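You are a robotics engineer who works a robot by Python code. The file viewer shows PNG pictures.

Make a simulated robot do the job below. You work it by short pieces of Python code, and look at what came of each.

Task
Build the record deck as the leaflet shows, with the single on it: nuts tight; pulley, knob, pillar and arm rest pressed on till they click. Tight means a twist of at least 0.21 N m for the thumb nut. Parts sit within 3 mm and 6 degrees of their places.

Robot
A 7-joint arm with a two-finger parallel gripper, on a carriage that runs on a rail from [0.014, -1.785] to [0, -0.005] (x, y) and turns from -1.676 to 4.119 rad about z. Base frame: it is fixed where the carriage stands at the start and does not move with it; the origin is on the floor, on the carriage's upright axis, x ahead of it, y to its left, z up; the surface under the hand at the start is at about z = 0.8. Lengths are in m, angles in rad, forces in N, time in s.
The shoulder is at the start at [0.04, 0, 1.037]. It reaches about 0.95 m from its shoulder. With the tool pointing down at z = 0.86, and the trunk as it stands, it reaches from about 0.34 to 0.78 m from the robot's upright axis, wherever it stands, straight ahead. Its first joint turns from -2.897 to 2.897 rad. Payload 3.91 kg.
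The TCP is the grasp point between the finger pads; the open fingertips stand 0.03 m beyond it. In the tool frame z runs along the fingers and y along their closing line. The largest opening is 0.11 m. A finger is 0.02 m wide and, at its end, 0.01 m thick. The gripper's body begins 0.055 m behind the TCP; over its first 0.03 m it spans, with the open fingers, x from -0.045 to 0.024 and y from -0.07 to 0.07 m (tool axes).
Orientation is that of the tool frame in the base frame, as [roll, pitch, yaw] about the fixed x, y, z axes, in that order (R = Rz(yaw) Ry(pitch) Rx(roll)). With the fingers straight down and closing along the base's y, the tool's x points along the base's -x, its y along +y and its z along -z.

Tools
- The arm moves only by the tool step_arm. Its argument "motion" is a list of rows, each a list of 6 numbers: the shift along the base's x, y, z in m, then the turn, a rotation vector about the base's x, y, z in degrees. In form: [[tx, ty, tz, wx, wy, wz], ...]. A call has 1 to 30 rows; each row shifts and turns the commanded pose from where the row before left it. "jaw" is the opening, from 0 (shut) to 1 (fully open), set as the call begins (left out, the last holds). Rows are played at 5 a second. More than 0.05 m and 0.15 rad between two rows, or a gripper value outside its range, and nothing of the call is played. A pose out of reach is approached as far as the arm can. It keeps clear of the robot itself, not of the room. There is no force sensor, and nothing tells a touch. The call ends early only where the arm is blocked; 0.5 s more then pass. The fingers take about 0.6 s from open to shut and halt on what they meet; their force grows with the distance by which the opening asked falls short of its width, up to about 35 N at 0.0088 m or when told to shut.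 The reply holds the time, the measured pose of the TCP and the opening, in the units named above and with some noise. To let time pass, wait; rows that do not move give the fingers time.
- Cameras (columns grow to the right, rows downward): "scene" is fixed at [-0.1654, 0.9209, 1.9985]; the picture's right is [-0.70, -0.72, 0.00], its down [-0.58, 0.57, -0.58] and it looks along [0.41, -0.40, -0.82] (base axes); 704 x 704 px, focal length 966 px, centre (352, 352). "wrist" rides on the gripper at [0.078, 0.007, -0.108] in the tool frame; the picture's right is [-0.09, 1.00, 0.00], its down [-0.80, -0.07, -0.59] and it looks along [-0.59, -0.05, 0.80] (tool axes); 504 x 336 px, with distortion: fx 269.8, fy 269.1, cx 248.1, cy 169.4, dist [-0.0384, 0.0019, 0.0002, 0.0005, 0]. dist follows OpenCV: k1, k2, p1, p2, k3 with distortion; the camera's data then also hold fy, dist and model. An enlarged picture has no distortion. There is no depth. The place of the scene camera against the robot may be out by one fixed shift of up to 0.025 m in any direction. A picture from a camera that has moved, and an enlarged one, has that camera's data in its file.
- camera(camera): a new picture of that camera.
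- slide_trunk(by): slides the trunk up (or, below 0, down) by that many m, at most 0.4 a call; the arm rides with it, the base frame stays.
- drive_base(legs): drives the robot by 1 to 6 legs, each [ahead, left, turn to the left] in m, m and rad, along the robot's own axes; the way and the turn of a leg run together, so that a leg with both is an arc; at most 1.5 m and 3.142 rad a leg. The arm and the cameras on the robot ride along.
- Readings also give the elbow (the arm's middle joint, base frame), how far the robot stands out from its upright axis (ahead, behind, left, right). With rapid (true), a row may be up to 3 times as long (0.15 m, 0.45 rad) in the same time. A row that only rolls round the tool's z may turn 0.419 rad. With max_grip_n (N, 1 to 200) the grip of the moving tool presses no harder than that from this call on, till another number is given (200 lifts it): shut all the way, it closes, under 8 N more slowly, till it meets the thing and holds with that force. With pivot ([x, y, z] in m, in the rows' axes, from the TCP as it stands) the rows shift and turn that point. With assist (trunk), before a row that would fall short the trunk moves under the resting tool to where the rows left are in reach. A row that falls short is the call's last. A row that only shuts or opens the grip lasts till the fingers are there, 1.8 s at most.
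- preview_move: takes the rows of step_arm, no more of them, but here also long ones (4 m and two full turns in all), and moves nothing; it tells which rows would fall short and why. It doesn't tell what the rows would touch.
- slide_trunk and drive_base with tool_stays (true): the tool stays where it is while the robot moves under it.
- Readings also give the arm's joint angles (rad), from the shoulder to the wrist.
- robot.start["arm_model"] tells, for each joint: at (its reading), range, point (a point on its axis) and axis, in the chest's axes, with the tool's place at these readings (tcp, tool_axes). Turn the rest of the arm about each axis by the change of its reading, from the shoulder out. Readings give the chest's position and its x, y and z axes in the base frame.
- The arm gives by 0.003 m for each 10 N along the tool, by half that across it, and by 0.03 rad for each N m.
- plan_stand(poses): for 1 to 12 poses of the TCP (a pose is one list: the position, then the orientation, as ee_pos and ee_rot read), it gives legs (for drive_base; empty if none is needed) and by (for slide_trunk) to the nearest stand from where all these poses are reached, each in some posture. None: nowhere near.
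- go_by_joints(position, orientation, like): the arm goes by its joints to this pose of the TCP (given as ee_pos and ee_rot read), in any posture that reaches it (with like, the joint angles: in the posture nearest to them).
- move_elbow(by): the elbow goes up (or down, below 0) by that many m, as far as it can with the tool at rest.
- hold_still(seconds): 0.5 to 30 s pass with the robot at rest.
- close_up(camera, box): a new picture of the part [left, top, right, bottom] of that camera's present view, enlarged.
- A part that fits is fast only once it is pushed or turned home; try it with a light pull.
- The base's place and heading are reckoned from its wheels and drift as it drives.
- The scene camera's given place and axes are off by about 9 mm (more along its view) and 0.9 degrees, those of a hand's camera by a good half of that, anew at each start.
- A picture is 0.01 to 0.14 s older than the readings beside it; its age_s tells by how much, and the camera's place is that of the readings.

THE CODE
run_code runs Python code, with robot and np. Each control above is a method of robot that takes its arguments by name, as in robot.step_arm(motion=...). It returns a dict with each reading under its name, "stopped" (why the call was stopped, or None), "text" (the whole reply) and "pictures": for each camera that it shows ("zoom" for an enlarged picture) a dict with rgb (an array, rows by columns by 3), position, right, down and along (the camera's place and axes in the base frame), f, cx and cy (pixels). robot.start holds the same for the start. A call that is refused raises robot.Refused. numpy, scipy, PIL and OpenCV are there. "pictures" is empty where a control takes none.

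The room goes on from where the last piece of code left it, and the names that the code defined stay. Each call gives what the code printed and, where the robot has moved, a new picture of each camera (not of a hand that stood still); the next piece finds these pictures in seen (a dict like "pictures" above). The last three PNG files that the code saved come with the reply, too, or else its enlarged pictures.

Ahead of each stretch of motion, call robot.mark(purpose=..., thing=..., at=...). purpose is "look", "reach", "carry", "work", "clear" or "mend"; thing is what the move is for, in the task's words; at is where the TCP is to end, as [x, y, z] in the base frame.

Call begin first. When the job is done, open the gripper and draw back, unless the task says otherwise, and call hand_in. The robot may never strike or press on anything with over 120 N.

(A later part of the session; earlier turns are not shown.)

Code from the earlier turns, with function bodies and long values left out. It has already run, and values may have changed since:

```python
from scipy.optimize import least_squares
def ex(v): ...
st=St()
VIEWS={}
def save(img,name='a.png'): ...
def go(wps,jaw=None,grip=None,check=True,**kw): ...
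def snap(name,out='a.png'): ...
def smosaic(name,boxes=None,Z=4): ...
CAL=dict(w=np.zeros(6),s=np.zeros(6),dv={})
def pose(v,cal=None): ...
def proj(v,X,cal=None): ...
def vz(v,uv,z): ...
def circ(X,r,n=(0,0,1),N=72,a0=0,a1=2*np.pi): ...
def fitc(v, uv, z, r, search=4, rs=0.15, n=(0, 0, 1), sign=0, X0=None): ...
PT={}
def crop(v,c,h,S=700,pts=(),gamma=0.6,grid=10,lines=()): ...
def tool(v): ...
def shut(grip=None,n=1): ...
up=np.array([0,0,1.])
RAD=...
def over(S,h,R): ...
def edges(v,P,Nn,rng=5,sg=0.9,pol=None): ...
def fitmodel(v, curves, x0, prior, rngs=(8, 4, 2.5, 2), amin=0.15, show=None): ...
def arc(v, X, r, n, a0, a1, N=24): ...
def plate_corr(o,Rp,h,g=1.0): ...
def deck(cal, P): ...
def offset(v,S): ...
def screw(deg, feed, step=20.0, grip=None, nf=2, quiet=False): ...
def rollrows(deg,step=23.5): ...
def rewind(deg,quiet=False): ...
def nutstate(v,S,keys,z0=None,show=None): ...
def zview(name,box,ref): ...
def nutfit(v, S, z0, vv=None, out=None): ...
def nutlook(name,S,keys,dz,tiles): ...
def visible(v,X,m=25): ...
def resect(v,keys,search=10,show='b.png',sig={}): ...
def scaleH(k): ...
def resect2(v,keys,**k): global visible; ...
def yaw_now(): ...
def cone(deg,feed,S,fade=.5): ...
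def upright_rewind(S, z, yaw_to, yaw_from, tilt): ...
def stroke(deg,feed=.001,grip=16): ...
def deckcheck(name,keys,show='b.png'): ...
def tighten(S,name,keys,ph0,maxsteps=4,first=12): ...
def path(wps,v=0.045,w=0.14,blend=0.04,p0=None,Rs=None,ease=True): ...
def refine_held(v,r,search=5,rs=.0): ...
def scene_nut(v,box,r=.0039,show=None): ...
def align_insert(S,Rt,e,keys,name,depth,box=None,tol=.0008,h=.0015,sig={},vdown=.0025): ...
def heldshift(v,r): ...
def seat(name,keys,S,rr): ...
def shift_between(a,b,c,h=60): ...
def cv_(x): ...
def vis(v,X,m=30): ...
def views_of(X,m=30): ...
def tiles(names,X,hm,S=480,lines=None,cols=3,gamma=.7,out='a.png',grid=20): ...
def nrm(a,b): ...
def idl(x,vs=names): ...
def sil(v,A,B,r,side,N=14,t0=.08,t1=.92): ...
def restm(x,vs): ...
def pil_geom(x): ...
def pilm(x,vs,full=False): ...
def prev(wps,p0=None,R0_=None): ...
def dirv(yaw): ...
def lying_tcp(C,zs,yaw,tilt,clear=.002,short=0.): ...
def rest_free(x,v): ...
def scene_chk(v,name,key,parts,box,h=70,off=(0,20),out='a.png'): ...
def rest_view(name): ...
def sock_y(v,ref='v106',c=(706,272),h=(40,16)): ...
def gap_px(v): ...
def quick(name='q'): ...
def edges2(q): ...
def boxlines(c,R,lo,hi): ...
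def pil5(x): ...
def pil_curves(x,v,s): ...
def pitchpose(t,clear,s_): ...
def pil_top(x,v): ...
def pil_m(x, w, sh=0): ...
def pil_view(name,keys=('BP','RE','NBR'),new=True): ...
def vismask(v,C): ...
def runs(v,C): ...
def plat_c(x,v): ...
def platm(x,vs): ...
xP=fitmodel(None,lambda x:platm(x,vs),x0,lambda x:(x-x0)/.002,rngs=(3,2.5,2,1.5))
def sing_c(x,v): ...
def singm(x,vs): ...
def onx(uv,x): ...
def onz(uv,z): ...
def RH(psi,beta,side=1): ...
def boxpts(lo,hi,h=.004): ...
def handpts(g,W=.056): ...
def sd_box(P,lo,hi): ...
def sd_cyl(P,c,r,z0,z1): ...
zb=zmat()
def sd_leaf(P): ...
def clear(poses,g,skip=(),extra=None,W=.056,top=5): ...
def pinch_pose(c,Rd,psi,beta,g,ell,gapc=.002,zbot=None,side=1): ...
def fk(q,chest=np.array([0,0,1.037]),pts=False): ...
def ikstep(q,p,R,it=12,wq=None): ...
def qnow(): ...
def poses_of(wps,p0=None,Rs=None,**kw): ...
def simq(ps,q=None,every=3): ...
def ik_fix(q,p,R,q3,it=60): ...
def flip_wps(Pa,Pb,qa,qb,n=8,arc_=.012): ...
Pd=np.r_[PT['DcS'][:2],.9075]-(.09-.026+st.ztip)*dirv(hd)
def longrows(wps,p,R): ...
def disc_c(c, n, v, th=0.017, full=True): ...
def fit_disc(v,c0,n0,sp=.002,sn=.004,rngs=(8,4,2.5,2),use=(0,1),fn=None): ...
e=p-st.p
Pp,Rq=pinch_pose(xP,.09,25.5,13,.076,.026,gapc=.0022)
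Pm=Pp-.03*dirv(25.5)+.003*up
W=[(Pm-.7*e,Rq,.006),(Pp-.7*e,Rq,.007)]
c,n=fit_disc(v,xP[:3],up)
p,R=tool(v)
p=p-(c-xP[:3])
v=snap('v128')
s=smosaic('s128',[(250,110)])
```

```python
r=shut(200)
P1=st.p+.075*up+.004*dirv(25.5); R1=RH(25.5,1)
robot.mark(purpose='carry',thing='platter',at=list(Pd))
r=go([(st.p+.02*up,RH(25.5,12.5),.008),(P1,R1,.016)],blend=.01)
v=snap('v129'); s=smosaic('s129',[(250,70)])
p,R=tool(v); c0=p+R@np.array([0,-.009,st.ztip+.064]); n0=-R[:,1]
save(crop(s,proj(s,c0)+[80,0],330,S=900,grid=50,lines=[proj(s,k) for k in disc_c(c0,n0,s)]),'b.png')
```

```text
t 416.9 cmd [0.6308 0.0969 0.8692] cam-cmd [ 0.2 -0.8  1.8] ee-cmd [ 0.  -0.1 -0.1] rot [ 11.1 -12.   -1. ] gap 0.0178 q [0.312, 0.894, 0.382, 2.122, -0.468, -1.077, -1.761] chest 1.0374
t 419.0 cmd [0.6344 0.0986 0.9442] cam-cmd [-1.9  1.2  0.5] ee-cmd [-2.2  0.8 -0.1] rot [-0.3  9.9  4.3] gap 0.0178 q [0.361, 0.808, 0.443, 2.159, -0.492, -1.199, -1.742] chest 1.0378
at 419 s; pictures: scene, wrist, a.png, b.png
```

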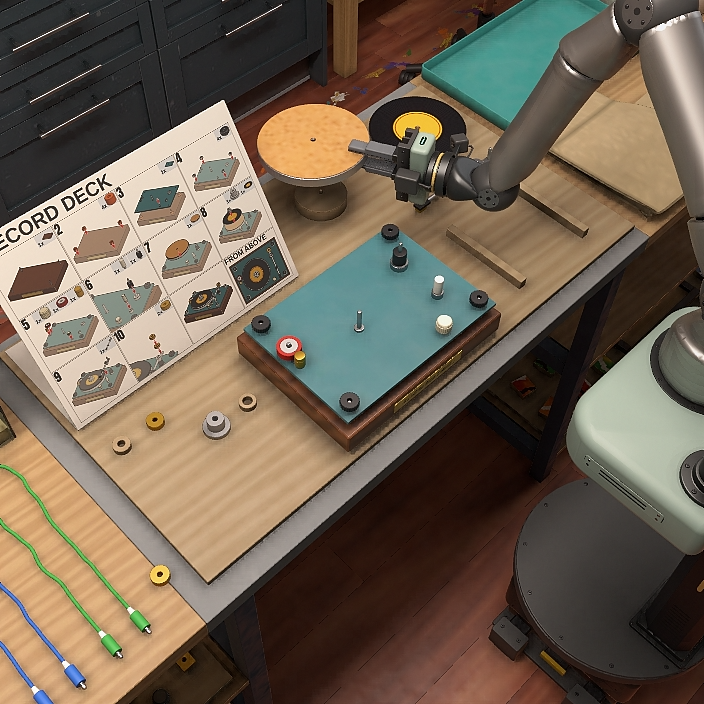

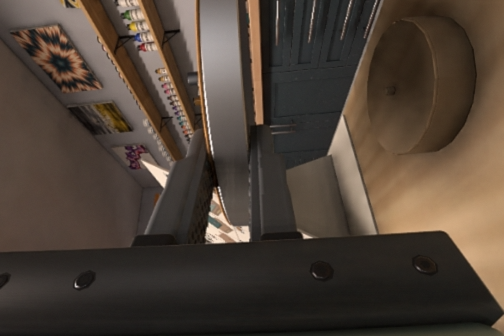

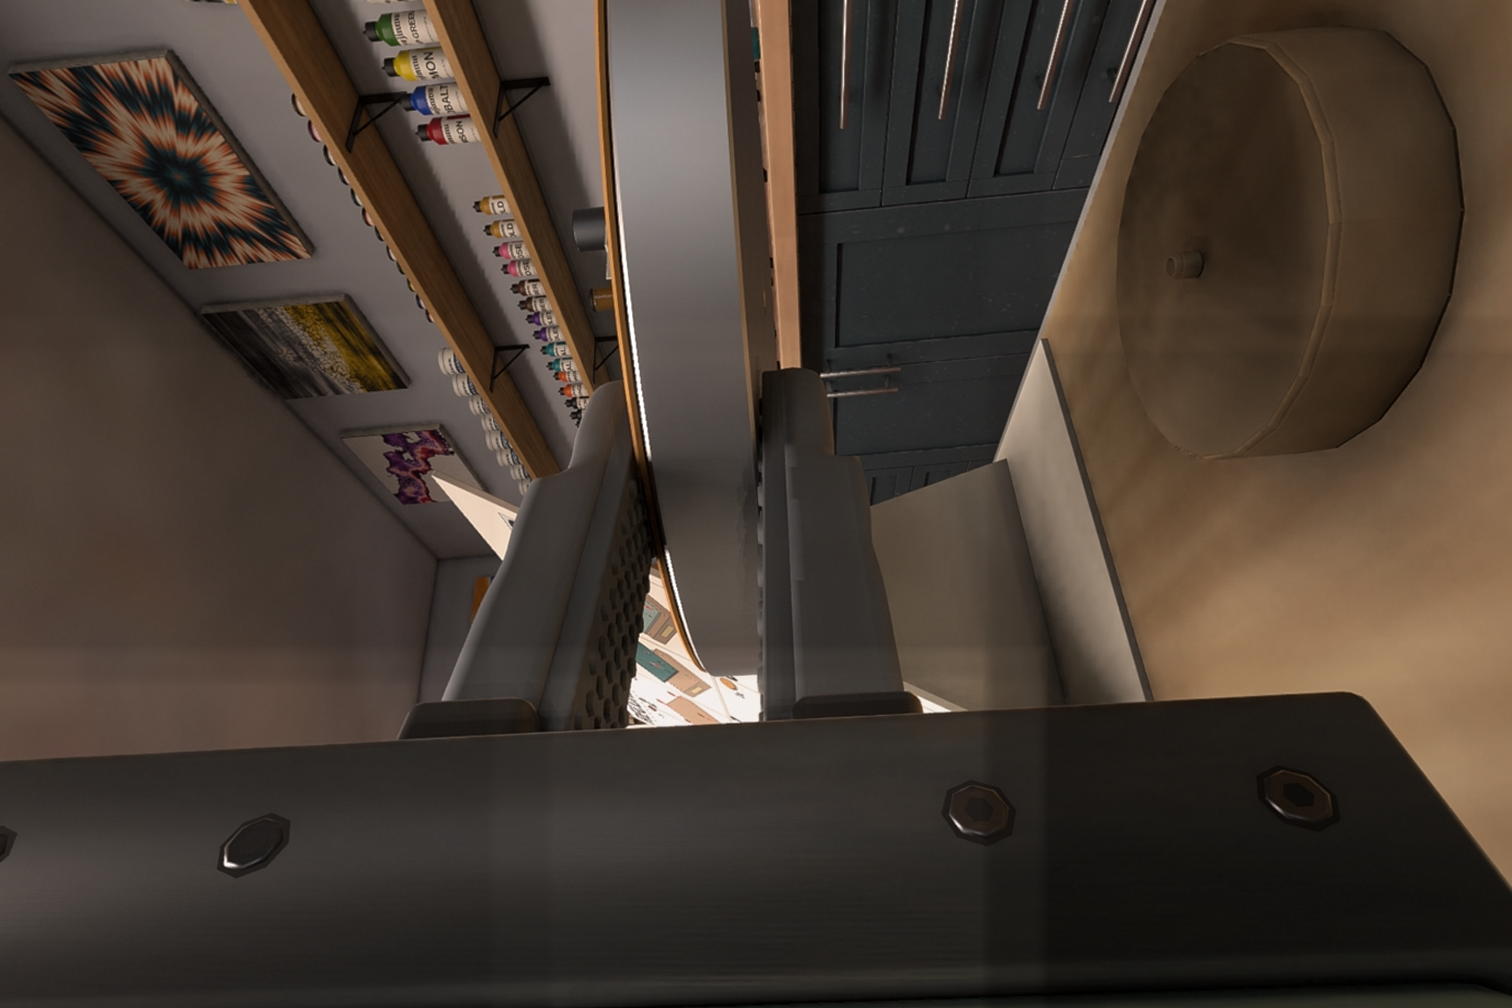

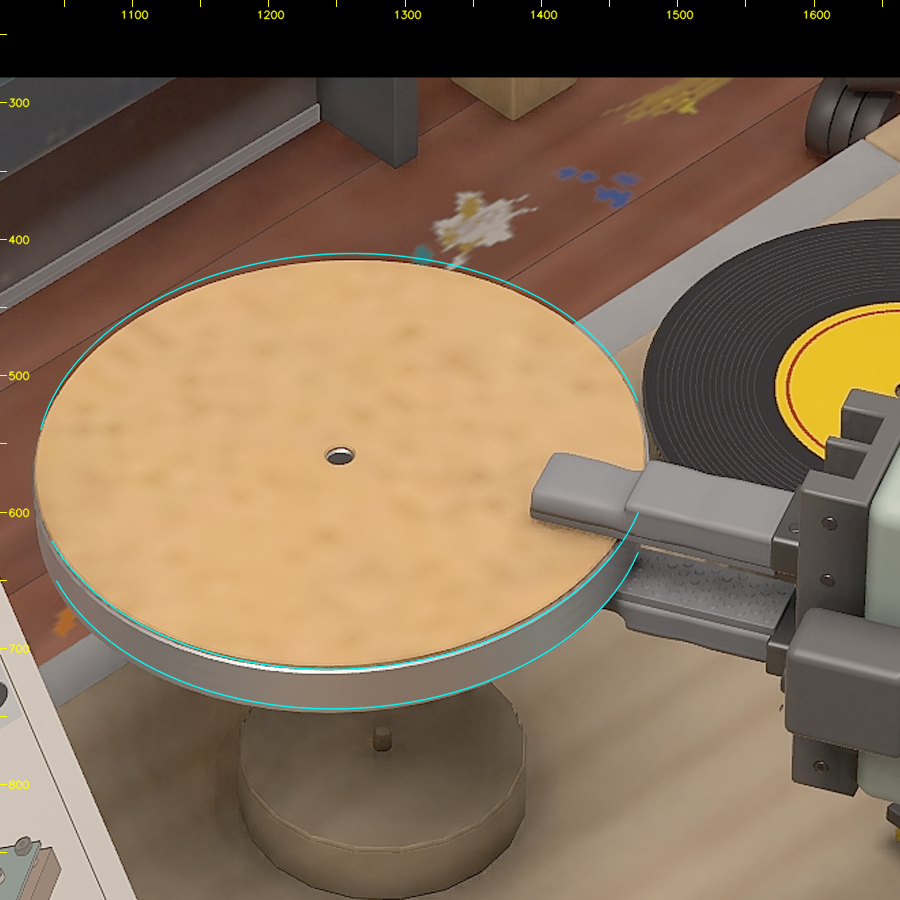

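```python
def held_c(c,n,w):
    if w['cam']=='wrist':
        return [arc(w,c,.0888,n,-62,62,50),arc(w,c-.0172*n,.0899,n,-62,62,50),arc(w,c-.0180*n,.0892,n,110,250,40)]
    return [arc(w,c,.0888,n,100,260,50),arc(w,c-.0172*n,.0899,n,-60,35,40),arc(w,c,.0049,n,0,355,24)]
def fit_held(v,s,c0,n0,fn,sp=.003,sn=.02,rngs=(8,4,2.5,2),ssh=.0006,ends=None,sh0=np.zeros(3)):
    e1=np.cross(n0,[0,1,0]); e1/=np.linalg.norm(e1); e2=np.cross(n0,e1)
    def cn(x): n=n0+x[3]*e1+x[4]*e2; return x[:3],n/np.linalg.norm(n)
    def msk(w,C):
        if w['cam']!='wrist': return [slice(None)]
        uv=proj(w,C); m=(uv[:,1]>10)&(uv[:,1]<690)&(uv[:,0]>10)&(uv[:,0]<1500); p,R=tool(w); T=(C-p)@R
        m&=~((uv[:,1]>355)&(T[:,0]<.016)&((T[:,0]>-.02)|(T[:,2]>.02)))
        idx=np.where(m)[0]; out=[]
        for g in np.split(idx,np.where(np.diff(idx)>1)[0]+1):
            if len(g)>=4: out.append(slice(g[0],g[-1]+1))
        return out
    ws=[w for w in(v,s) if w is not None]; RR=[[msk(w,c) for c in fn(c0,n0,w)] for w in ws]
    def cur(x):
        c,n=cn(x); return [(w,k[sl]) for w,rr in zip(ws,RR) for k,r_ in zip(fn(c+(sh0+x[5:8] if w['cam']=='scene' else 0),n,w),rr) for sl in r_]
    x0=np.r_[c0,0,0,0,0,0]; x=fitmodel(None,cur,x0,lambda x:np.r_[(x-x0)/np.r_[sp,sp,sp,sn,sn,ssh,ssh,ssh],ends(*cn(x)) if ends else 0],rngs=rngs); st.cur=cur(x); print('scene shift',np.round(x[5:]*1e3,2)); return cn(x)
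def endfn(v,vend,r=.0899,dz=.009):
    return lambda c,n:[(proj(v,circ(c-dz*n,r,n,N=720))[:,1].max()-vend)/.3]
col=v['rgb'][660:695,735:750].astype(float).mean((1,2)); g=np.abs(np.gradient(col)); i=np.argmax(g); vend=660+i+.5*(g[i-1]-g[i+1])/(g[i-1]-2*g[i]+g[i+1]); print(vend)
c,n=fit_held(v,s,c0,n0,held_c,ends=endfn(v,vend,dz=.014))
p,R=tool(v); st.H=R.T@(c-p); st.n=R.T@n; st.HB=st.H-.018*st.n; print(st.H,st.n)
save(np.hstack([crop(v,(700,350),350,S=750,lines=[proj(w,k) for w,k in st.cur if w is v]+[proj(v,circ(c-.018*n,.005,n))],grid=50),crop(s,proj(s,c),250,S=750,lines=[proj(w,k) for w,k in st.cur if w is s],grid=50)]),'a.png')
```

```text
675.0327081937933
edge med px 0.16 inl 0.8 sd [0.25 0.29 0.04 0.65 0.77 0.76 0.68 0.66]
scene shift [ 2.23  1.4  -1.35]
[ 0.0009 -0.0076  0.09  ] [ 0.0037 -0.9999  0.0118]
at 419 s; pictures: a.png
```

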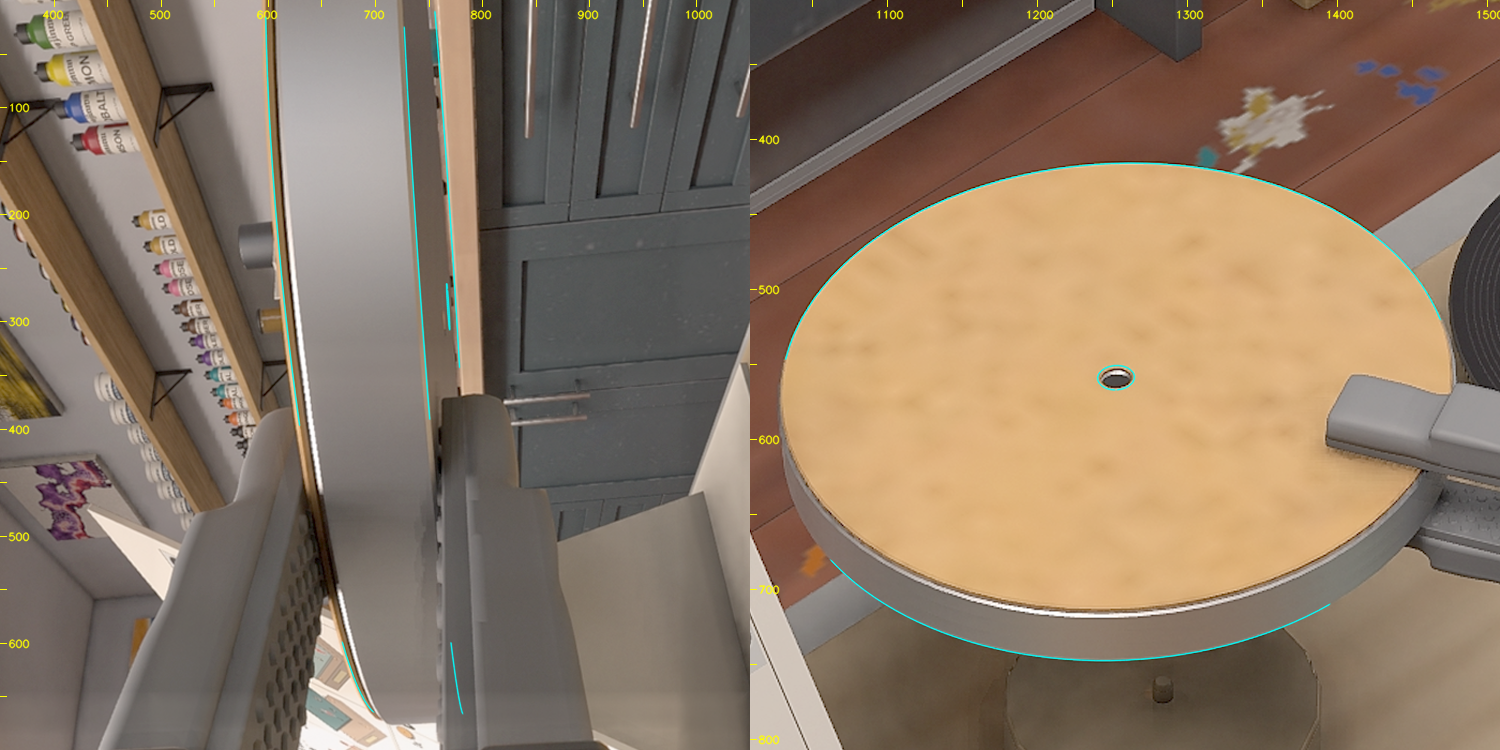

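```python
def zview(name,box,base):
    p=robot.close_up(camera='wrist',box=box)['pictures']['zoom']; w=dict(base); w.update(rgb=p['rgb'],f=p['f'],cx=p['cx'],cy=p['cy']); return w
z1=zview('z',[228,82,282,118],v); print(z1['rgb'].shape,z1['f'])
im=z1['rgb'].astype(float); im=np.clip((im-im.min())/(np.percentile(im,90)-im.min()),0,1)**.8*255
z1['rgb']=im.astype(np.uint8)
ls=[proj(z1,circ(c-.018*n,.005,n))]+[proj(z1,k) for w,k in st.cur if w is v]
save(np.hstack([crop(z1,(252,168),170,S=700,gamma=1,grid=20),crop(z1,(252,168),170,S=700,gamma=1,grid=20,lines=ls)]),'a.png')
print(proj(z1,c-.018*n))
```

```text
(332, 504, 3) 2457.4
[225.8868 140.8768]
at 419 s; pictures: a.png
```

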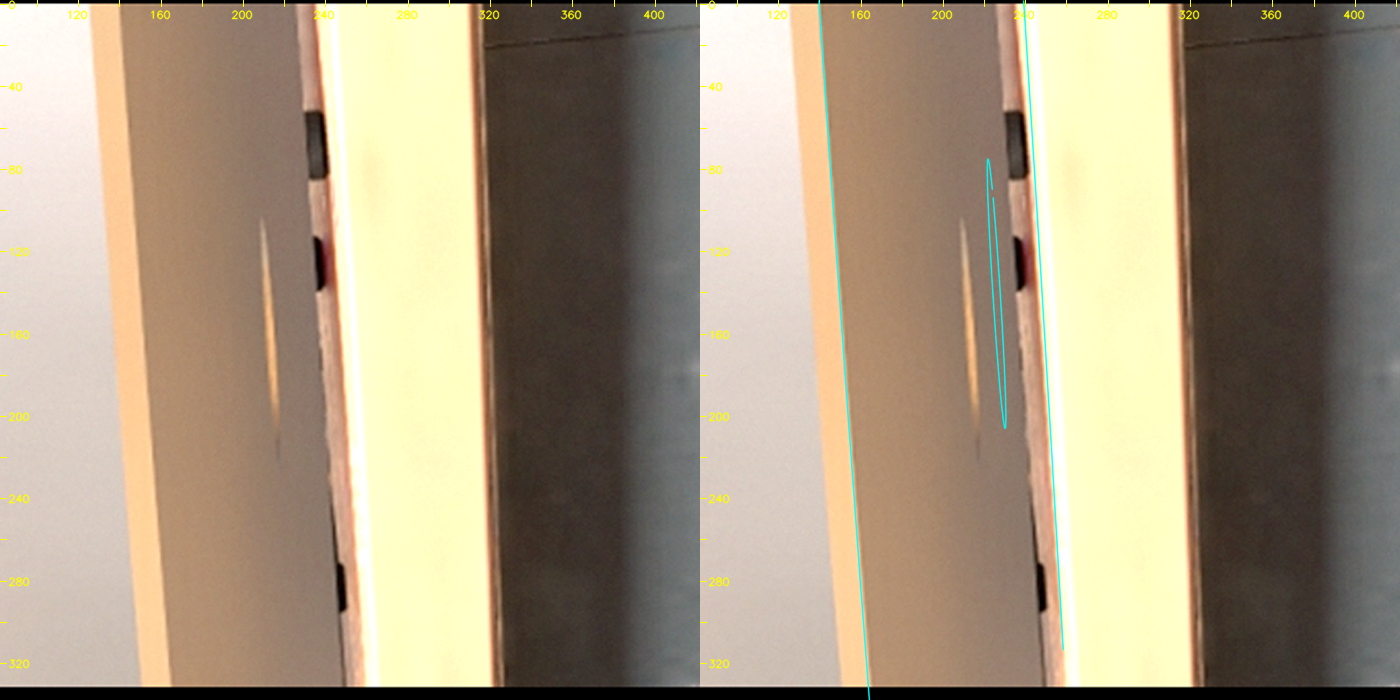

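```python
def curve_u(w,C,rows_):
    P=proj(w,C); o=np.argsort(P[:,1]); return np.interp(rows_,P[o,1],P[o,0])
e1=np.cross(n,[0,1,0]); e1/=np.linalg.norm(e1); e2=np.cross(n,e1); n00=n.copy()
def cnn(x): m=n00+x[3]*e1+x[4]*e2; return x[:3],m/np.linalg.norm(m)
# top silhouette in the main view
Ptop=proj(v,arc(v,c,.0888,n,-62,62,80)); Ptop=Ptop[((Ptop[:,1]>15)&(Ptop[:,1]<370))|((Ptop[:,1]>580)&(Ptop[:,1]<655))]
T_=np.gradient(Ptop,axis=0); Nn=np.c_[T_[:,1],-T_[:,0]]; Nn/=np.linalg.norm(Nn,axis=1)[:,None]; dd,aa=edges(v,Ptop,Nn,3); Ptop=Ptop+dd[:,None]*Nn
def res(x):
    cb,m=cnn(x); th=x[5]; rr=[0,170,330]
    out=[(proj(z1,cb)-[213.5,161])/[.7,2]]
    out.append((curve_u(z1,arc(v,cb,.0892,m,-60,60,200),rr)-[141,152,164])/.7)
    out.append((curve_u(z1,arc(v,cb,.0892,m,120,240,200),rr)-[228,238,249])/.7)
    out.append((curve_u(v,arc(v,cb+th*m,.0888,m,-63,63,200),Ptop[:,1])-Ptop[:,0])/1.5)
    out.append([(proj(v,circ(cb+.004*m,.0899,m,N=720))[:,1].max()-vend)/.4,(th-.0183)/.0004])
    out.append((proj(s,cb+th*m+x[6:9])-proj(s,c+np.array([2.23,1.4,-1.35])*1e-3))/.3); out.append(x[6:9]/.0008)
    return np.concatenate(out)
sol=least_squares(res,np.r_[c-.018*n,0,0,.0183,0,0,0],x_scale=1e-3,loss='cauchy'); cb,n=cnn(sol.x)
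print(np.round(sol.x[5:]*1e3,2),np.round(sol.fun[:8],1),np.round(sol.fun[-7:],1),np.round(np.sqrt(np.diag(np.linalg.pinv(sol.jac.T@sol.jac)))*1e3,2))
st.HB=R.T@(cb-p); st.n=R.T@n; st.H=st.HB+sol.x[5]*st.n; TH=sol.x[5]; print(st.HB,st.n,st.H)
```

```text
[17.57  0.1   0.16 -0.03] [ 0.5  0.  -1.6  0.1  0.3 -0.9  1.1 -0.3] [-10.5  -1.8   0.   -0.    0.1   0.2  -0. ] [0.52 0.58 0.04 1.33 1.02 0.15 0.73 0.67 0.56]
[-0.0013  0.0093  0.0914] [ 0.0018 -1.      0.0089] [-0.0013 -0.0083  0.0916]
at 419 s; pictures: none, as the robot has not moved
```

```python
S=np.array([.4311,.3137,.921])
hd=-4; Rd=RH(hd,0); Rd=ex(np.cross(Rd@st.n,up))@Rd
def discpts(r,th): return np.vstack([circ(st.HB+k*st.n,rr,st.n,N=90) for k in(0,th) for rr in(r,.66*r,.33*r)])
W=[(np.array([.585,.125,1.012]),RH(21,0)),(over(S,.085,Rd)+np.array([.03,-.025,0]),RH(-1,0)),(over(S,.05,Rd),Rd,.025),(over(S,.012,Rd),Rd,.01)]
ps=poses_of(W,v=.035,blend=.04); print(len(ps),clear(ps,.018,skip=['platter'],extra=discpts(.09,TH),top=7))
r=go(W,v=.035,blend=.04)
v=snap('v130'); s=smosaic('s130',[(275,215)])
p,R=tool(v); c=p+R@st.H; n=R@st.n; offset(v,S)
save(crop(s,proj(s,c),330,S=900,grid=50,lines=[proj(s,k) for k in held_c(c,n,s)]),'b.png')
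```

```text
18 body/pillarpin 25.2@4, part/leaflet 26.7@3, part/spindle 28.3@17, part/pulley 29.1@17, part/idlerpin 33.2@17, part/idler 35.0@17, part/knob 35.2@17
t 423.1 cmd [0.3397 0.3188 0.9414] cam-cmd [-1.1  1.9 -0.3] ee-cmd [-1.6  1.3 -0.6] rot [20.2  7.1  8.3] gap 0.0177 q [-0.885, 0.782, 0.442, 2.34, 1.239, -1.84, -1.714] chest 1.0347
part - target mm [-1.09  2.84 11.  ]
at 423 s; pictures: scene, wrist, a.png, b.png
```

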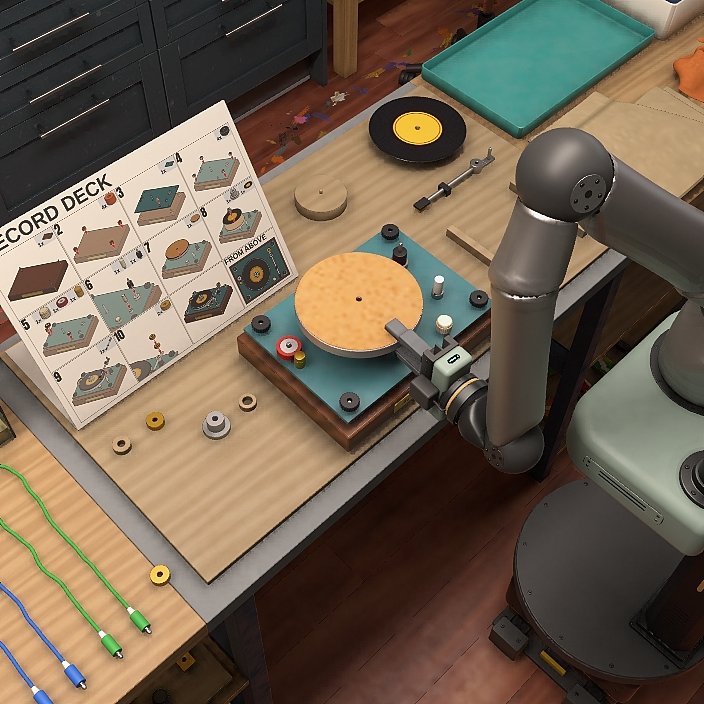

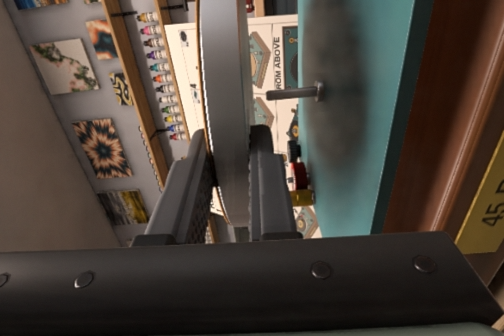

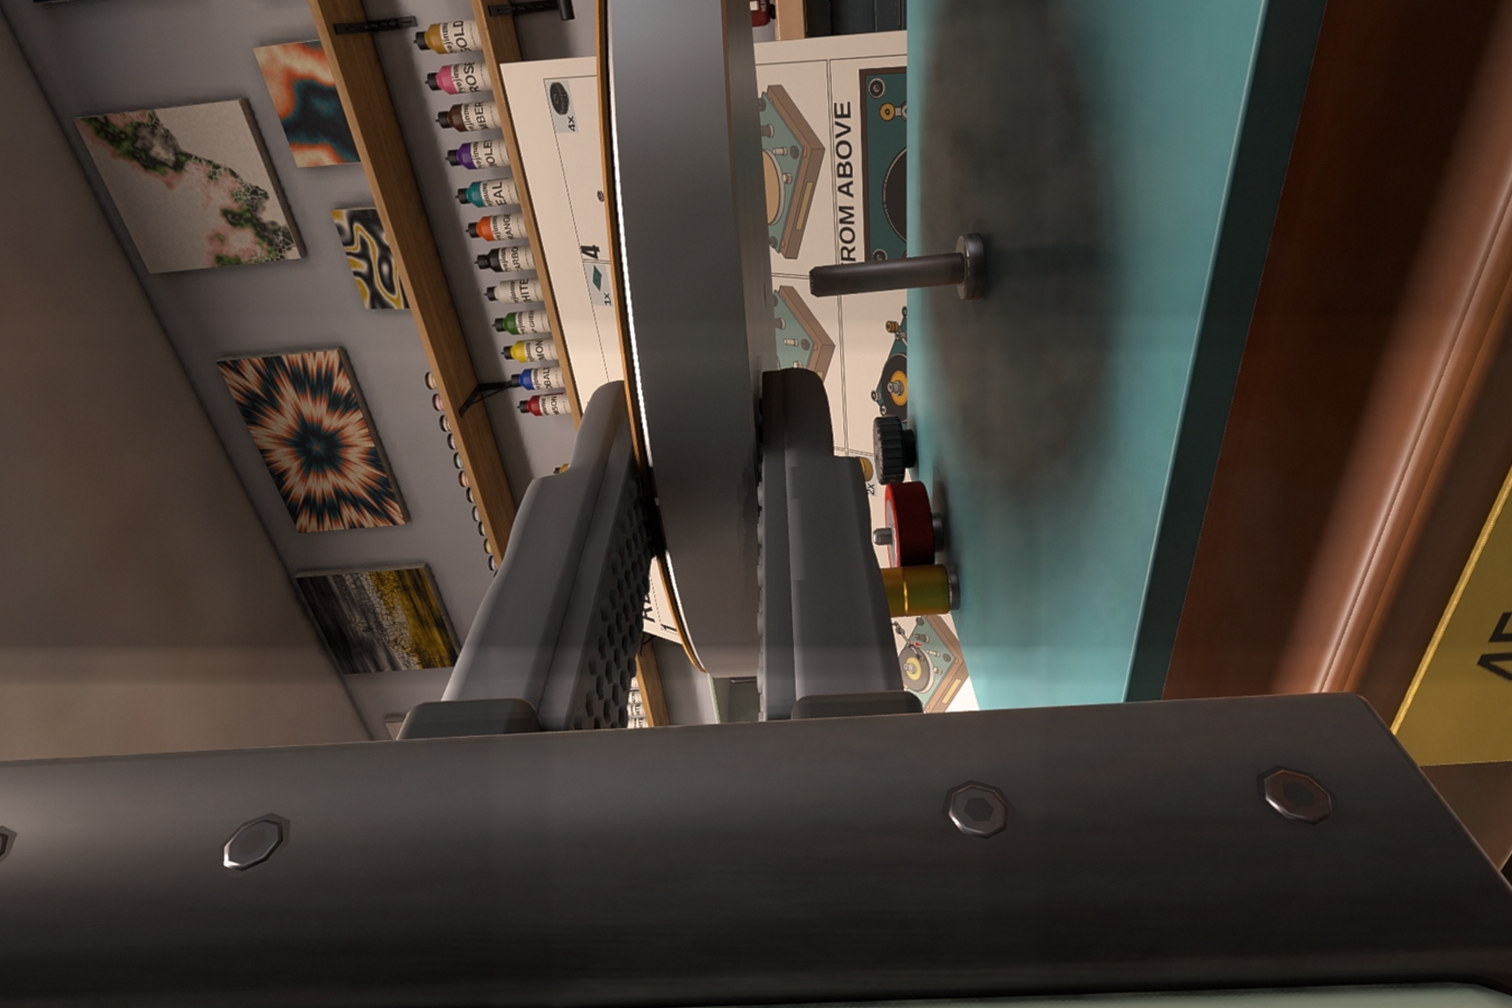

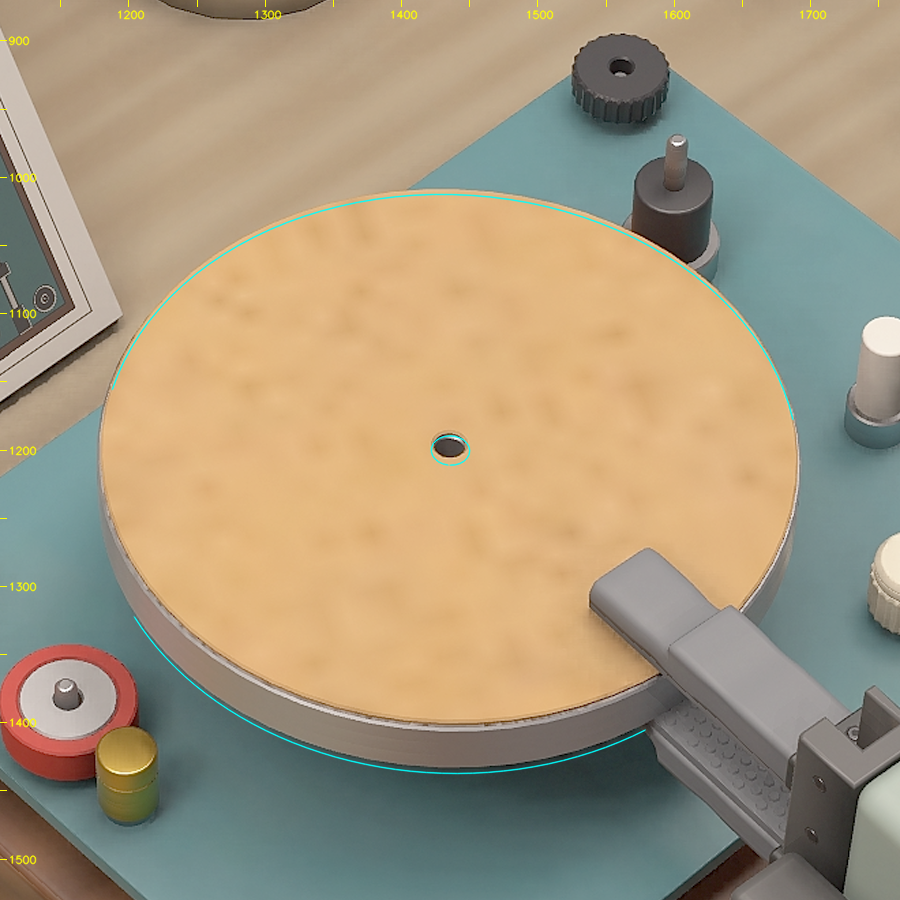

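```python
s9=VIEWS['s90']
for k in('DcS','Dspindle'):
    f=fitc(s9,None,None,RAD[k],X0=PT[k],search=4,rs=.06); print(k,np.round(f['uv']-proj(s9,PT[k]),2),round(f['r']*1e3,2))
SP0=np.r_[PT['DcS'][:2],.885]
def deck_edges(w,ztop):
    L=[sil(w,SP0,np.r_[SP0[:2],ztop],.0036,sg,12,.15,.9) for sg in(-1,1)]
    L+=[arc(w,SP0-.0034*up,.0078,up,-70,70,12)]
    L+=[sil(w,SP0-.0034*up,SP0,.0078,sg,4,.2,.7) for sg in(-1,1)]
    L+=[np.linspace([.3269,.255,.8812],[.3269,.325,.8812],20)]
    return L
def resect_edges(w,curves,sp=.0008,sr=.002,rngs=(10,5,3,2)):
    CAL['dv'].pop(w['name'],None); x=np.zeros(6); C=curves
    for rng in rngs:
        CAL['dv'][w['name']]=x; tg=[]
        for k in C:
            P=proj(w,k); T=np.gradient(P,axis=0); Nn=np.c_[T[:,1],-T[:,0]]; Nn/=np.linalg.norm(Nn,axis=1)[:,None]
            d,a=edges(w,P,Nn,rng); tg.append((P+d[:,None]*Nn,Nn,a>.1))
        def res(x):
            cal=dict(w=CAL['w'],s=CAL['s'],dv={w['name']:x})
            return np.r_[np.concatenate([((proj(w,k,cal)-Q)*Nn).sum(1)*m/1.2 for k,(Q,Nn,m) in zip(C,tg)]),x[:3]/sp,x[3:]/sr]
        so=least_squares(res,x,x_scale=1e-3,loss='cauchy'); x=so.x
    CAL['dv'][w['name']]=x; print('dv',np.round(x*1e3,2),'med',np.round(np.median(np.abs(so.fun[:-6]))*1.2,2))
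z2=zview('z',[240,70,340,115],v); im=z2['rgb'].astype(float); z2['rgb']=(255*(im/255)**.55).astype(np.uint8)
ls=[proj(z2,k) for k in deck_edges(v,.921)]+[proj(z2,circ(S,.0024))]+[proj(z2,circ(p+R@st.HB,.0048,n))]
save(crop(z2,(252,113),256,S=1300,gamma=1,grid=20,lines=ls)[330:980],'a.png'); print(z2['f'],z2['rgb'].shape)
```

```text
DcS [0.11 0.66] 7.14
Dspindle [0.29 0.15] 2.38
1348.0 (332, 504, 3)
at 423 s; pictures: a.png
```

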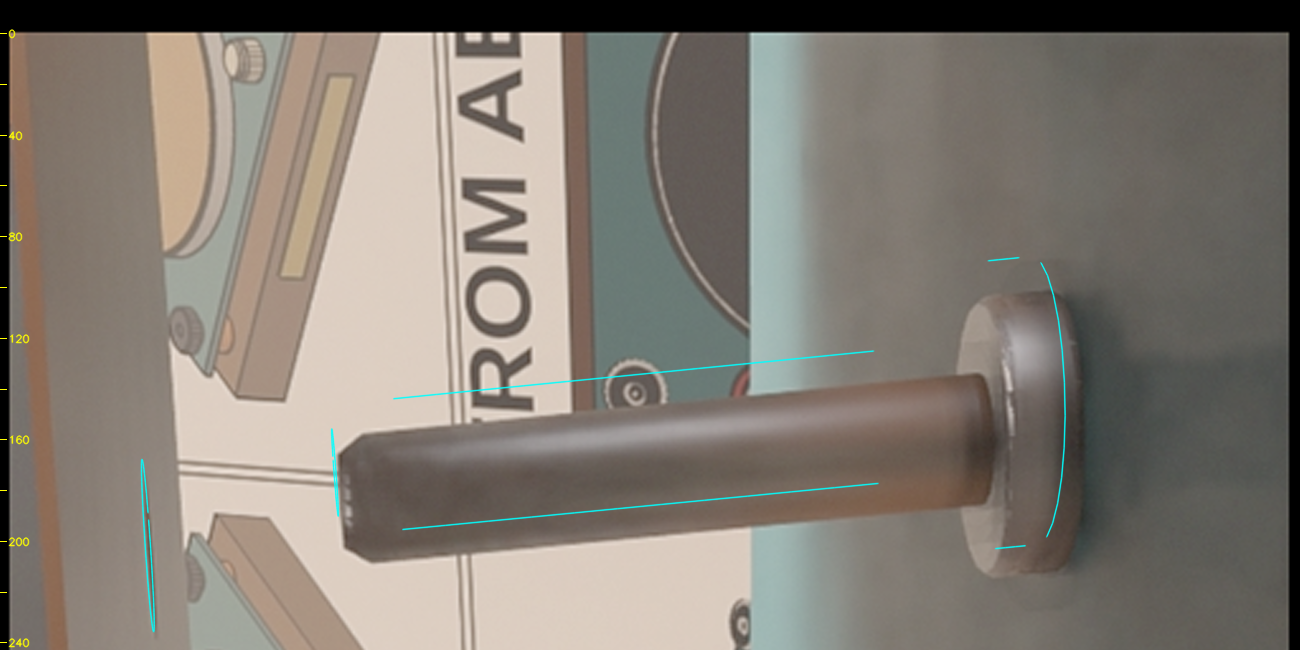

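```python
def hole_offset(v,s,fnc,rh,ztop=.921,show='a.png',tipvis=True):
    C=deck_edges(v,ztop)
    if tipvis: C+=[arc(v,S,.0024,up,-60,60,6)]
    resect_edges(v,C,sp=.001,sr=.0025)
    p,R=tool(v); n=R@st.n; c=p+R@st.H; dw=p+R@st.HB-S
    x0=np.zeros(2); o,Rs=pose(s); sh=np.array([.2,.4])
    x=fitmodel(None,lambda x:[(s,k) for k in fnc(c+Rs[:,:2]@x,n,s)],x0,lambda x:x/.003,rngs=(6,3,2))
    Y=vz(s,proj(s,c+Rs[:,:2]@x)-sh,c[2]); ds=dw+np.r_[(Y-c)[:2],0]
    print('wrist',np.round(dw*1e3,2),'scene',np.round(ds*1e3,2),'tilt deg',np.round(np.degrees(n[:2]),2))
    if show: save(np.hstack([crop(v,(850,280),170,S=700,lines=[proj(v,k) for k in C]+[proj(v,circ(p+R@st.HB,rh,n))],grid=20),crop(s,proj(s,c),280,S=700,lines=[proj(s,k) for k in fnc(c+Rs[:,:2]@x,n,s)],grid=50)]),show)
    return dw,ds,n
dw,ds,n=hole_offset(v,s,held_c,.0048)
```

```text
dv [ 3.45 -0.67  0.45 -0.43  1.62 -0.43] med 0.26
edge med px 0.25 inl 0.78 sd [0.05 0.03]
wrist [ 2.39  2.08 11.08] scene [ 0.41  1.68 11.08] tilt deg [ 0.51 -1.13]
at 423 s; pictures: a.png
```

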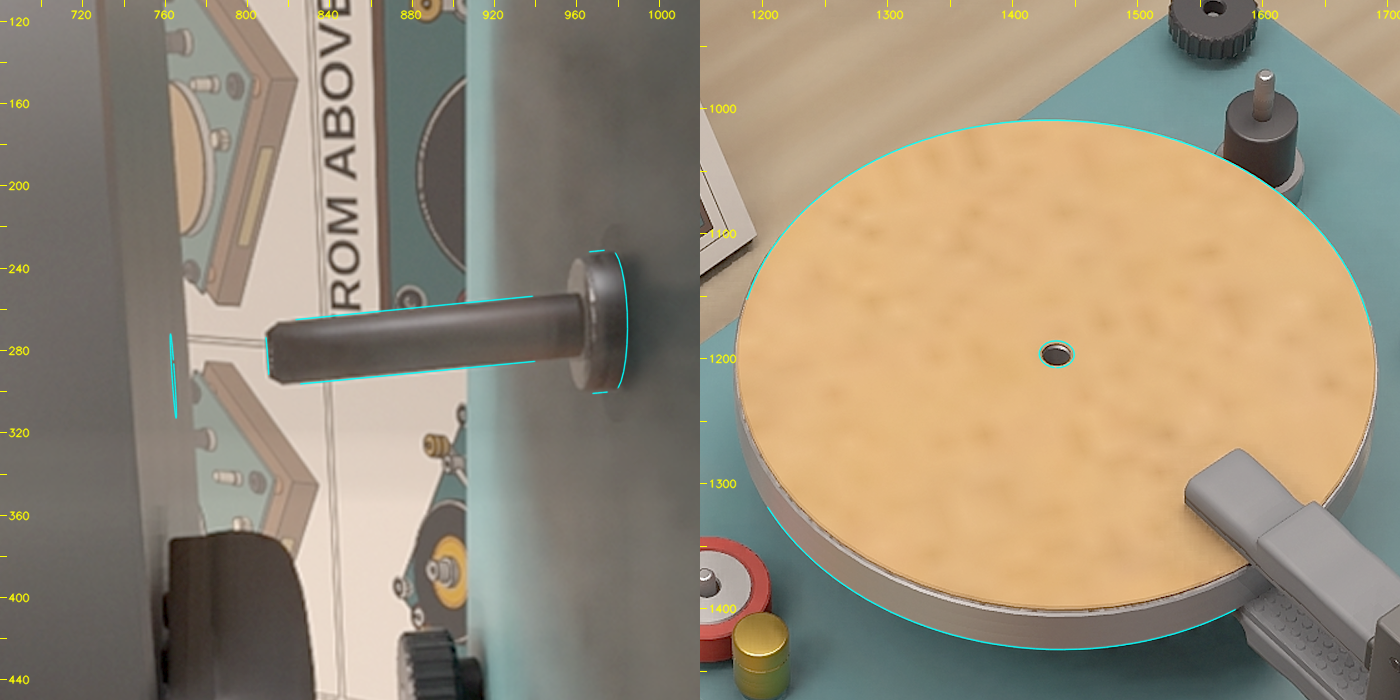

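```python
_de=deck_edges
def deck_edges(w,ztop): return _de(w,ztop)[:-1]
def move_part(dp,Rn):
    return (st.p+st.R@st.HB+dp-Rn@st.HB,Rn)
Rd=ex(.8*np.cross(n,up))@Rd
r=go([move_part(np.array([-.0004,-.0014,-.0088]),Rd)],v=.004)
v=snap('v131',None); s=smosaic('s131',[(275,215)])
dw,ds,n=hole_offset(v,s,held_c,.0048)
```

```text
t 425.2 cmd [0.3393 0.3175 0.9319] cam-cmd [-2.  -0.  -0.2] ee-cmd [-2.5  0.3  0.2] rot [10.8  3.7  0.5] gap 0.0177 q [-1.031, 0.777, 0.286, 2.339, 1.293, -1.761, -1.677] chest 1.0331
dv [-0.18 -0.83  1.36  0.07 -0.49 -0.56] med 0.32
edge med px 0.26 inl 0.79 sd [0.05 0.03]
wrist [-2.61 -2.25  4.06] scene [-2.2  -1.47  4.06] tilt deg [-0.22  0.28]
at 425 s; pictures: scene, wrist, a.png
```

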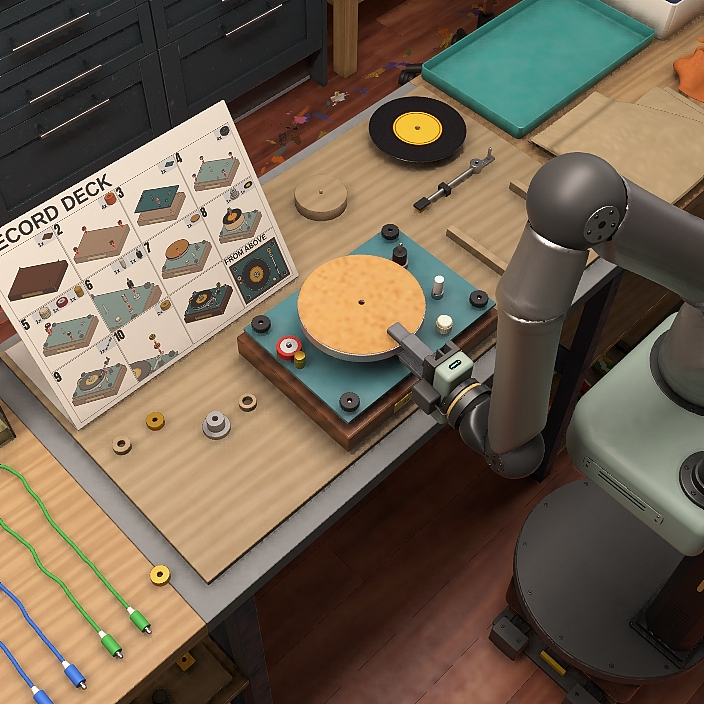

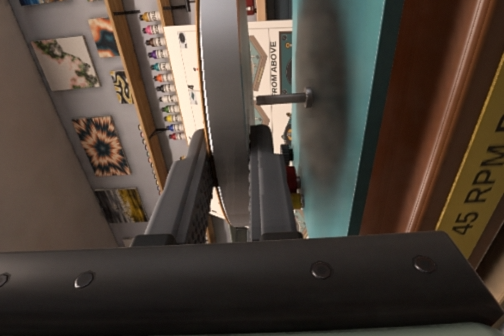

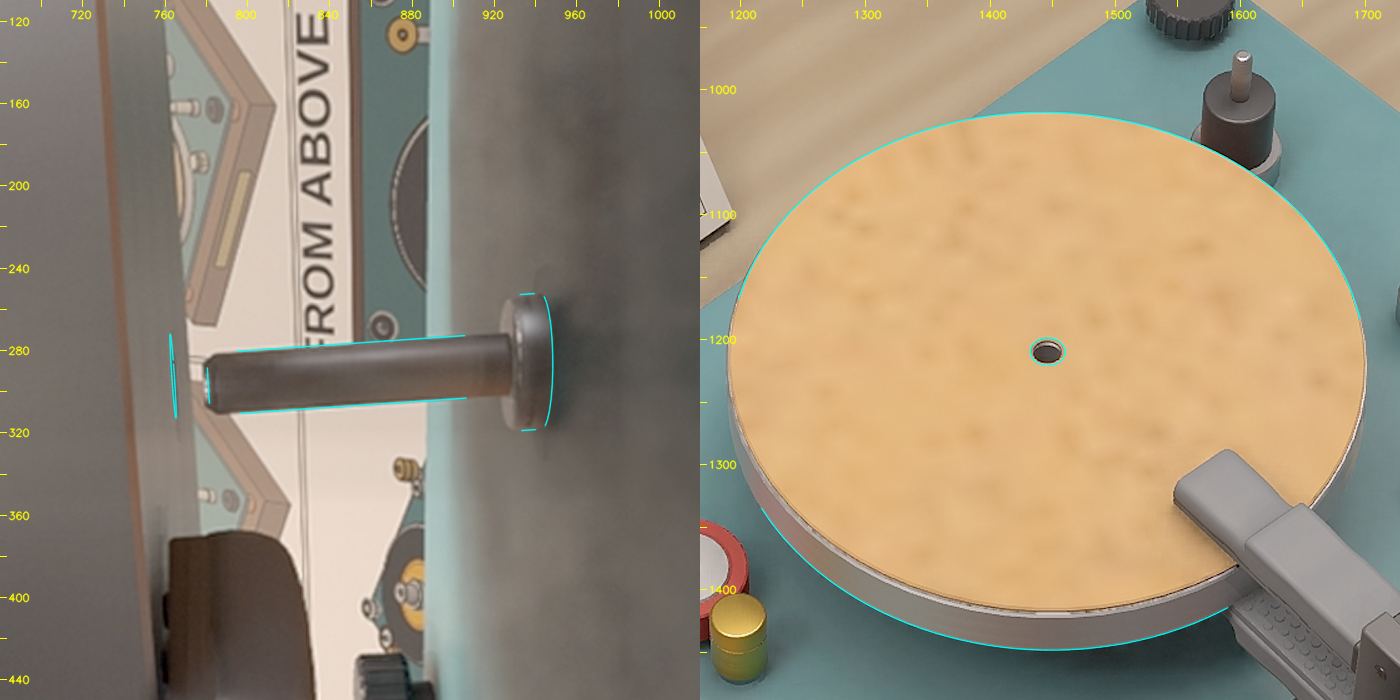

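```python
r=go([move_part(np.array([.0016,.0012,-.0022]),Rd)],v=.002)
v=snap('v132',None); s=smosaic('s132',[(275,215)])
dw,ds,n=hole_offset(v,s,held_c,.0048)
```

```text
t 425.9 cmd [0.3409 0.3187 0.9297] cam-cmd [-0.7  0.9  0. ] ee-cmd [-1.9  0.6 -0.5] rot [9.2 5.1 3. ] gap 0.0177 q [-1.033, 0.785, 0.283, 2.328, 1.288, -1.761, -1.681] chest 1.0331
dv [-1.24 -0.9   0.8   0.1  -0.52 -0.43] med 0.37
edge med px 0.26 inl 0.79 sd [0.05 0.03]
wrist [-0.74  0.03  1.42] scene [-0.6   0.73  1.42] tilt deg [-0.14  0.37]
at 426 s; pictures: scene, wrist, a.png
```

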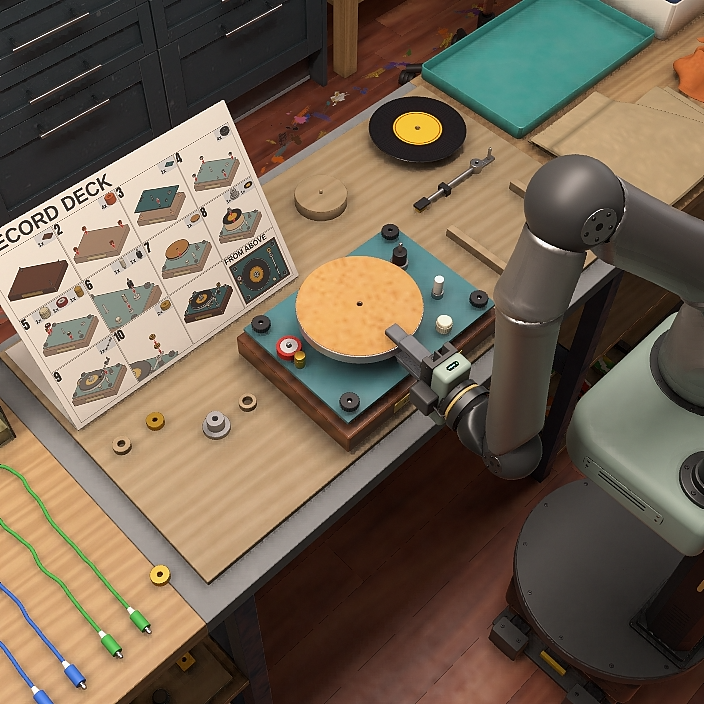

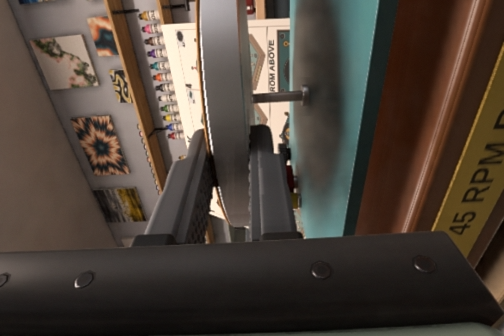

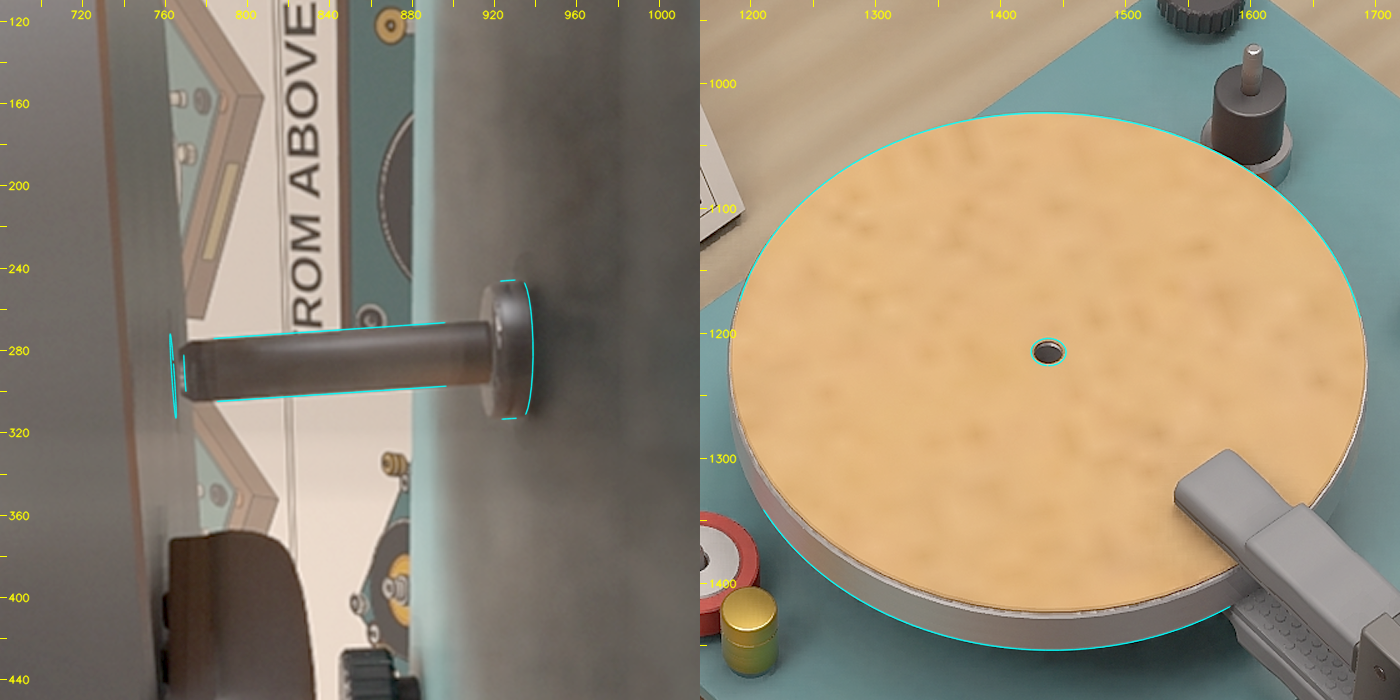

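```python
r=go([move_part(np.array([.0004,-.0003,-.0075]),Rd)],v=.002)
v=snap('v133',None); s=smosaic('s133',[(275,215)])
dw,ds,n=hole_offset(v,s,held_c,.0048,ztop=.912,tipvis=False)
```

```text
t 427.4 cmd [0.3413 0.3184 0.9222] cam-cmd [-1.7 -1.1 -0.4] ee-cmd [-2.2 -0.3 -0.8] rot [6.9 5.3 2.5] gap 0.0177 q [-1.033, 0.806, 0.278, 2.325, 1.285, -1.765, -1.665] chest 1.0331
dv [-0.85  0.    1.11  0.75 -0.33  0.19] med 0.25
edge med px 0.25 inl 0.78 sd [0.05 0.03]
wrist [-0.96 -1.24 -6.16] scene [ 0.03 -0.13 -6.16] tilt deg [-0.12  0.47]
at 427 s; pictures: scene, wrist, a.png
```

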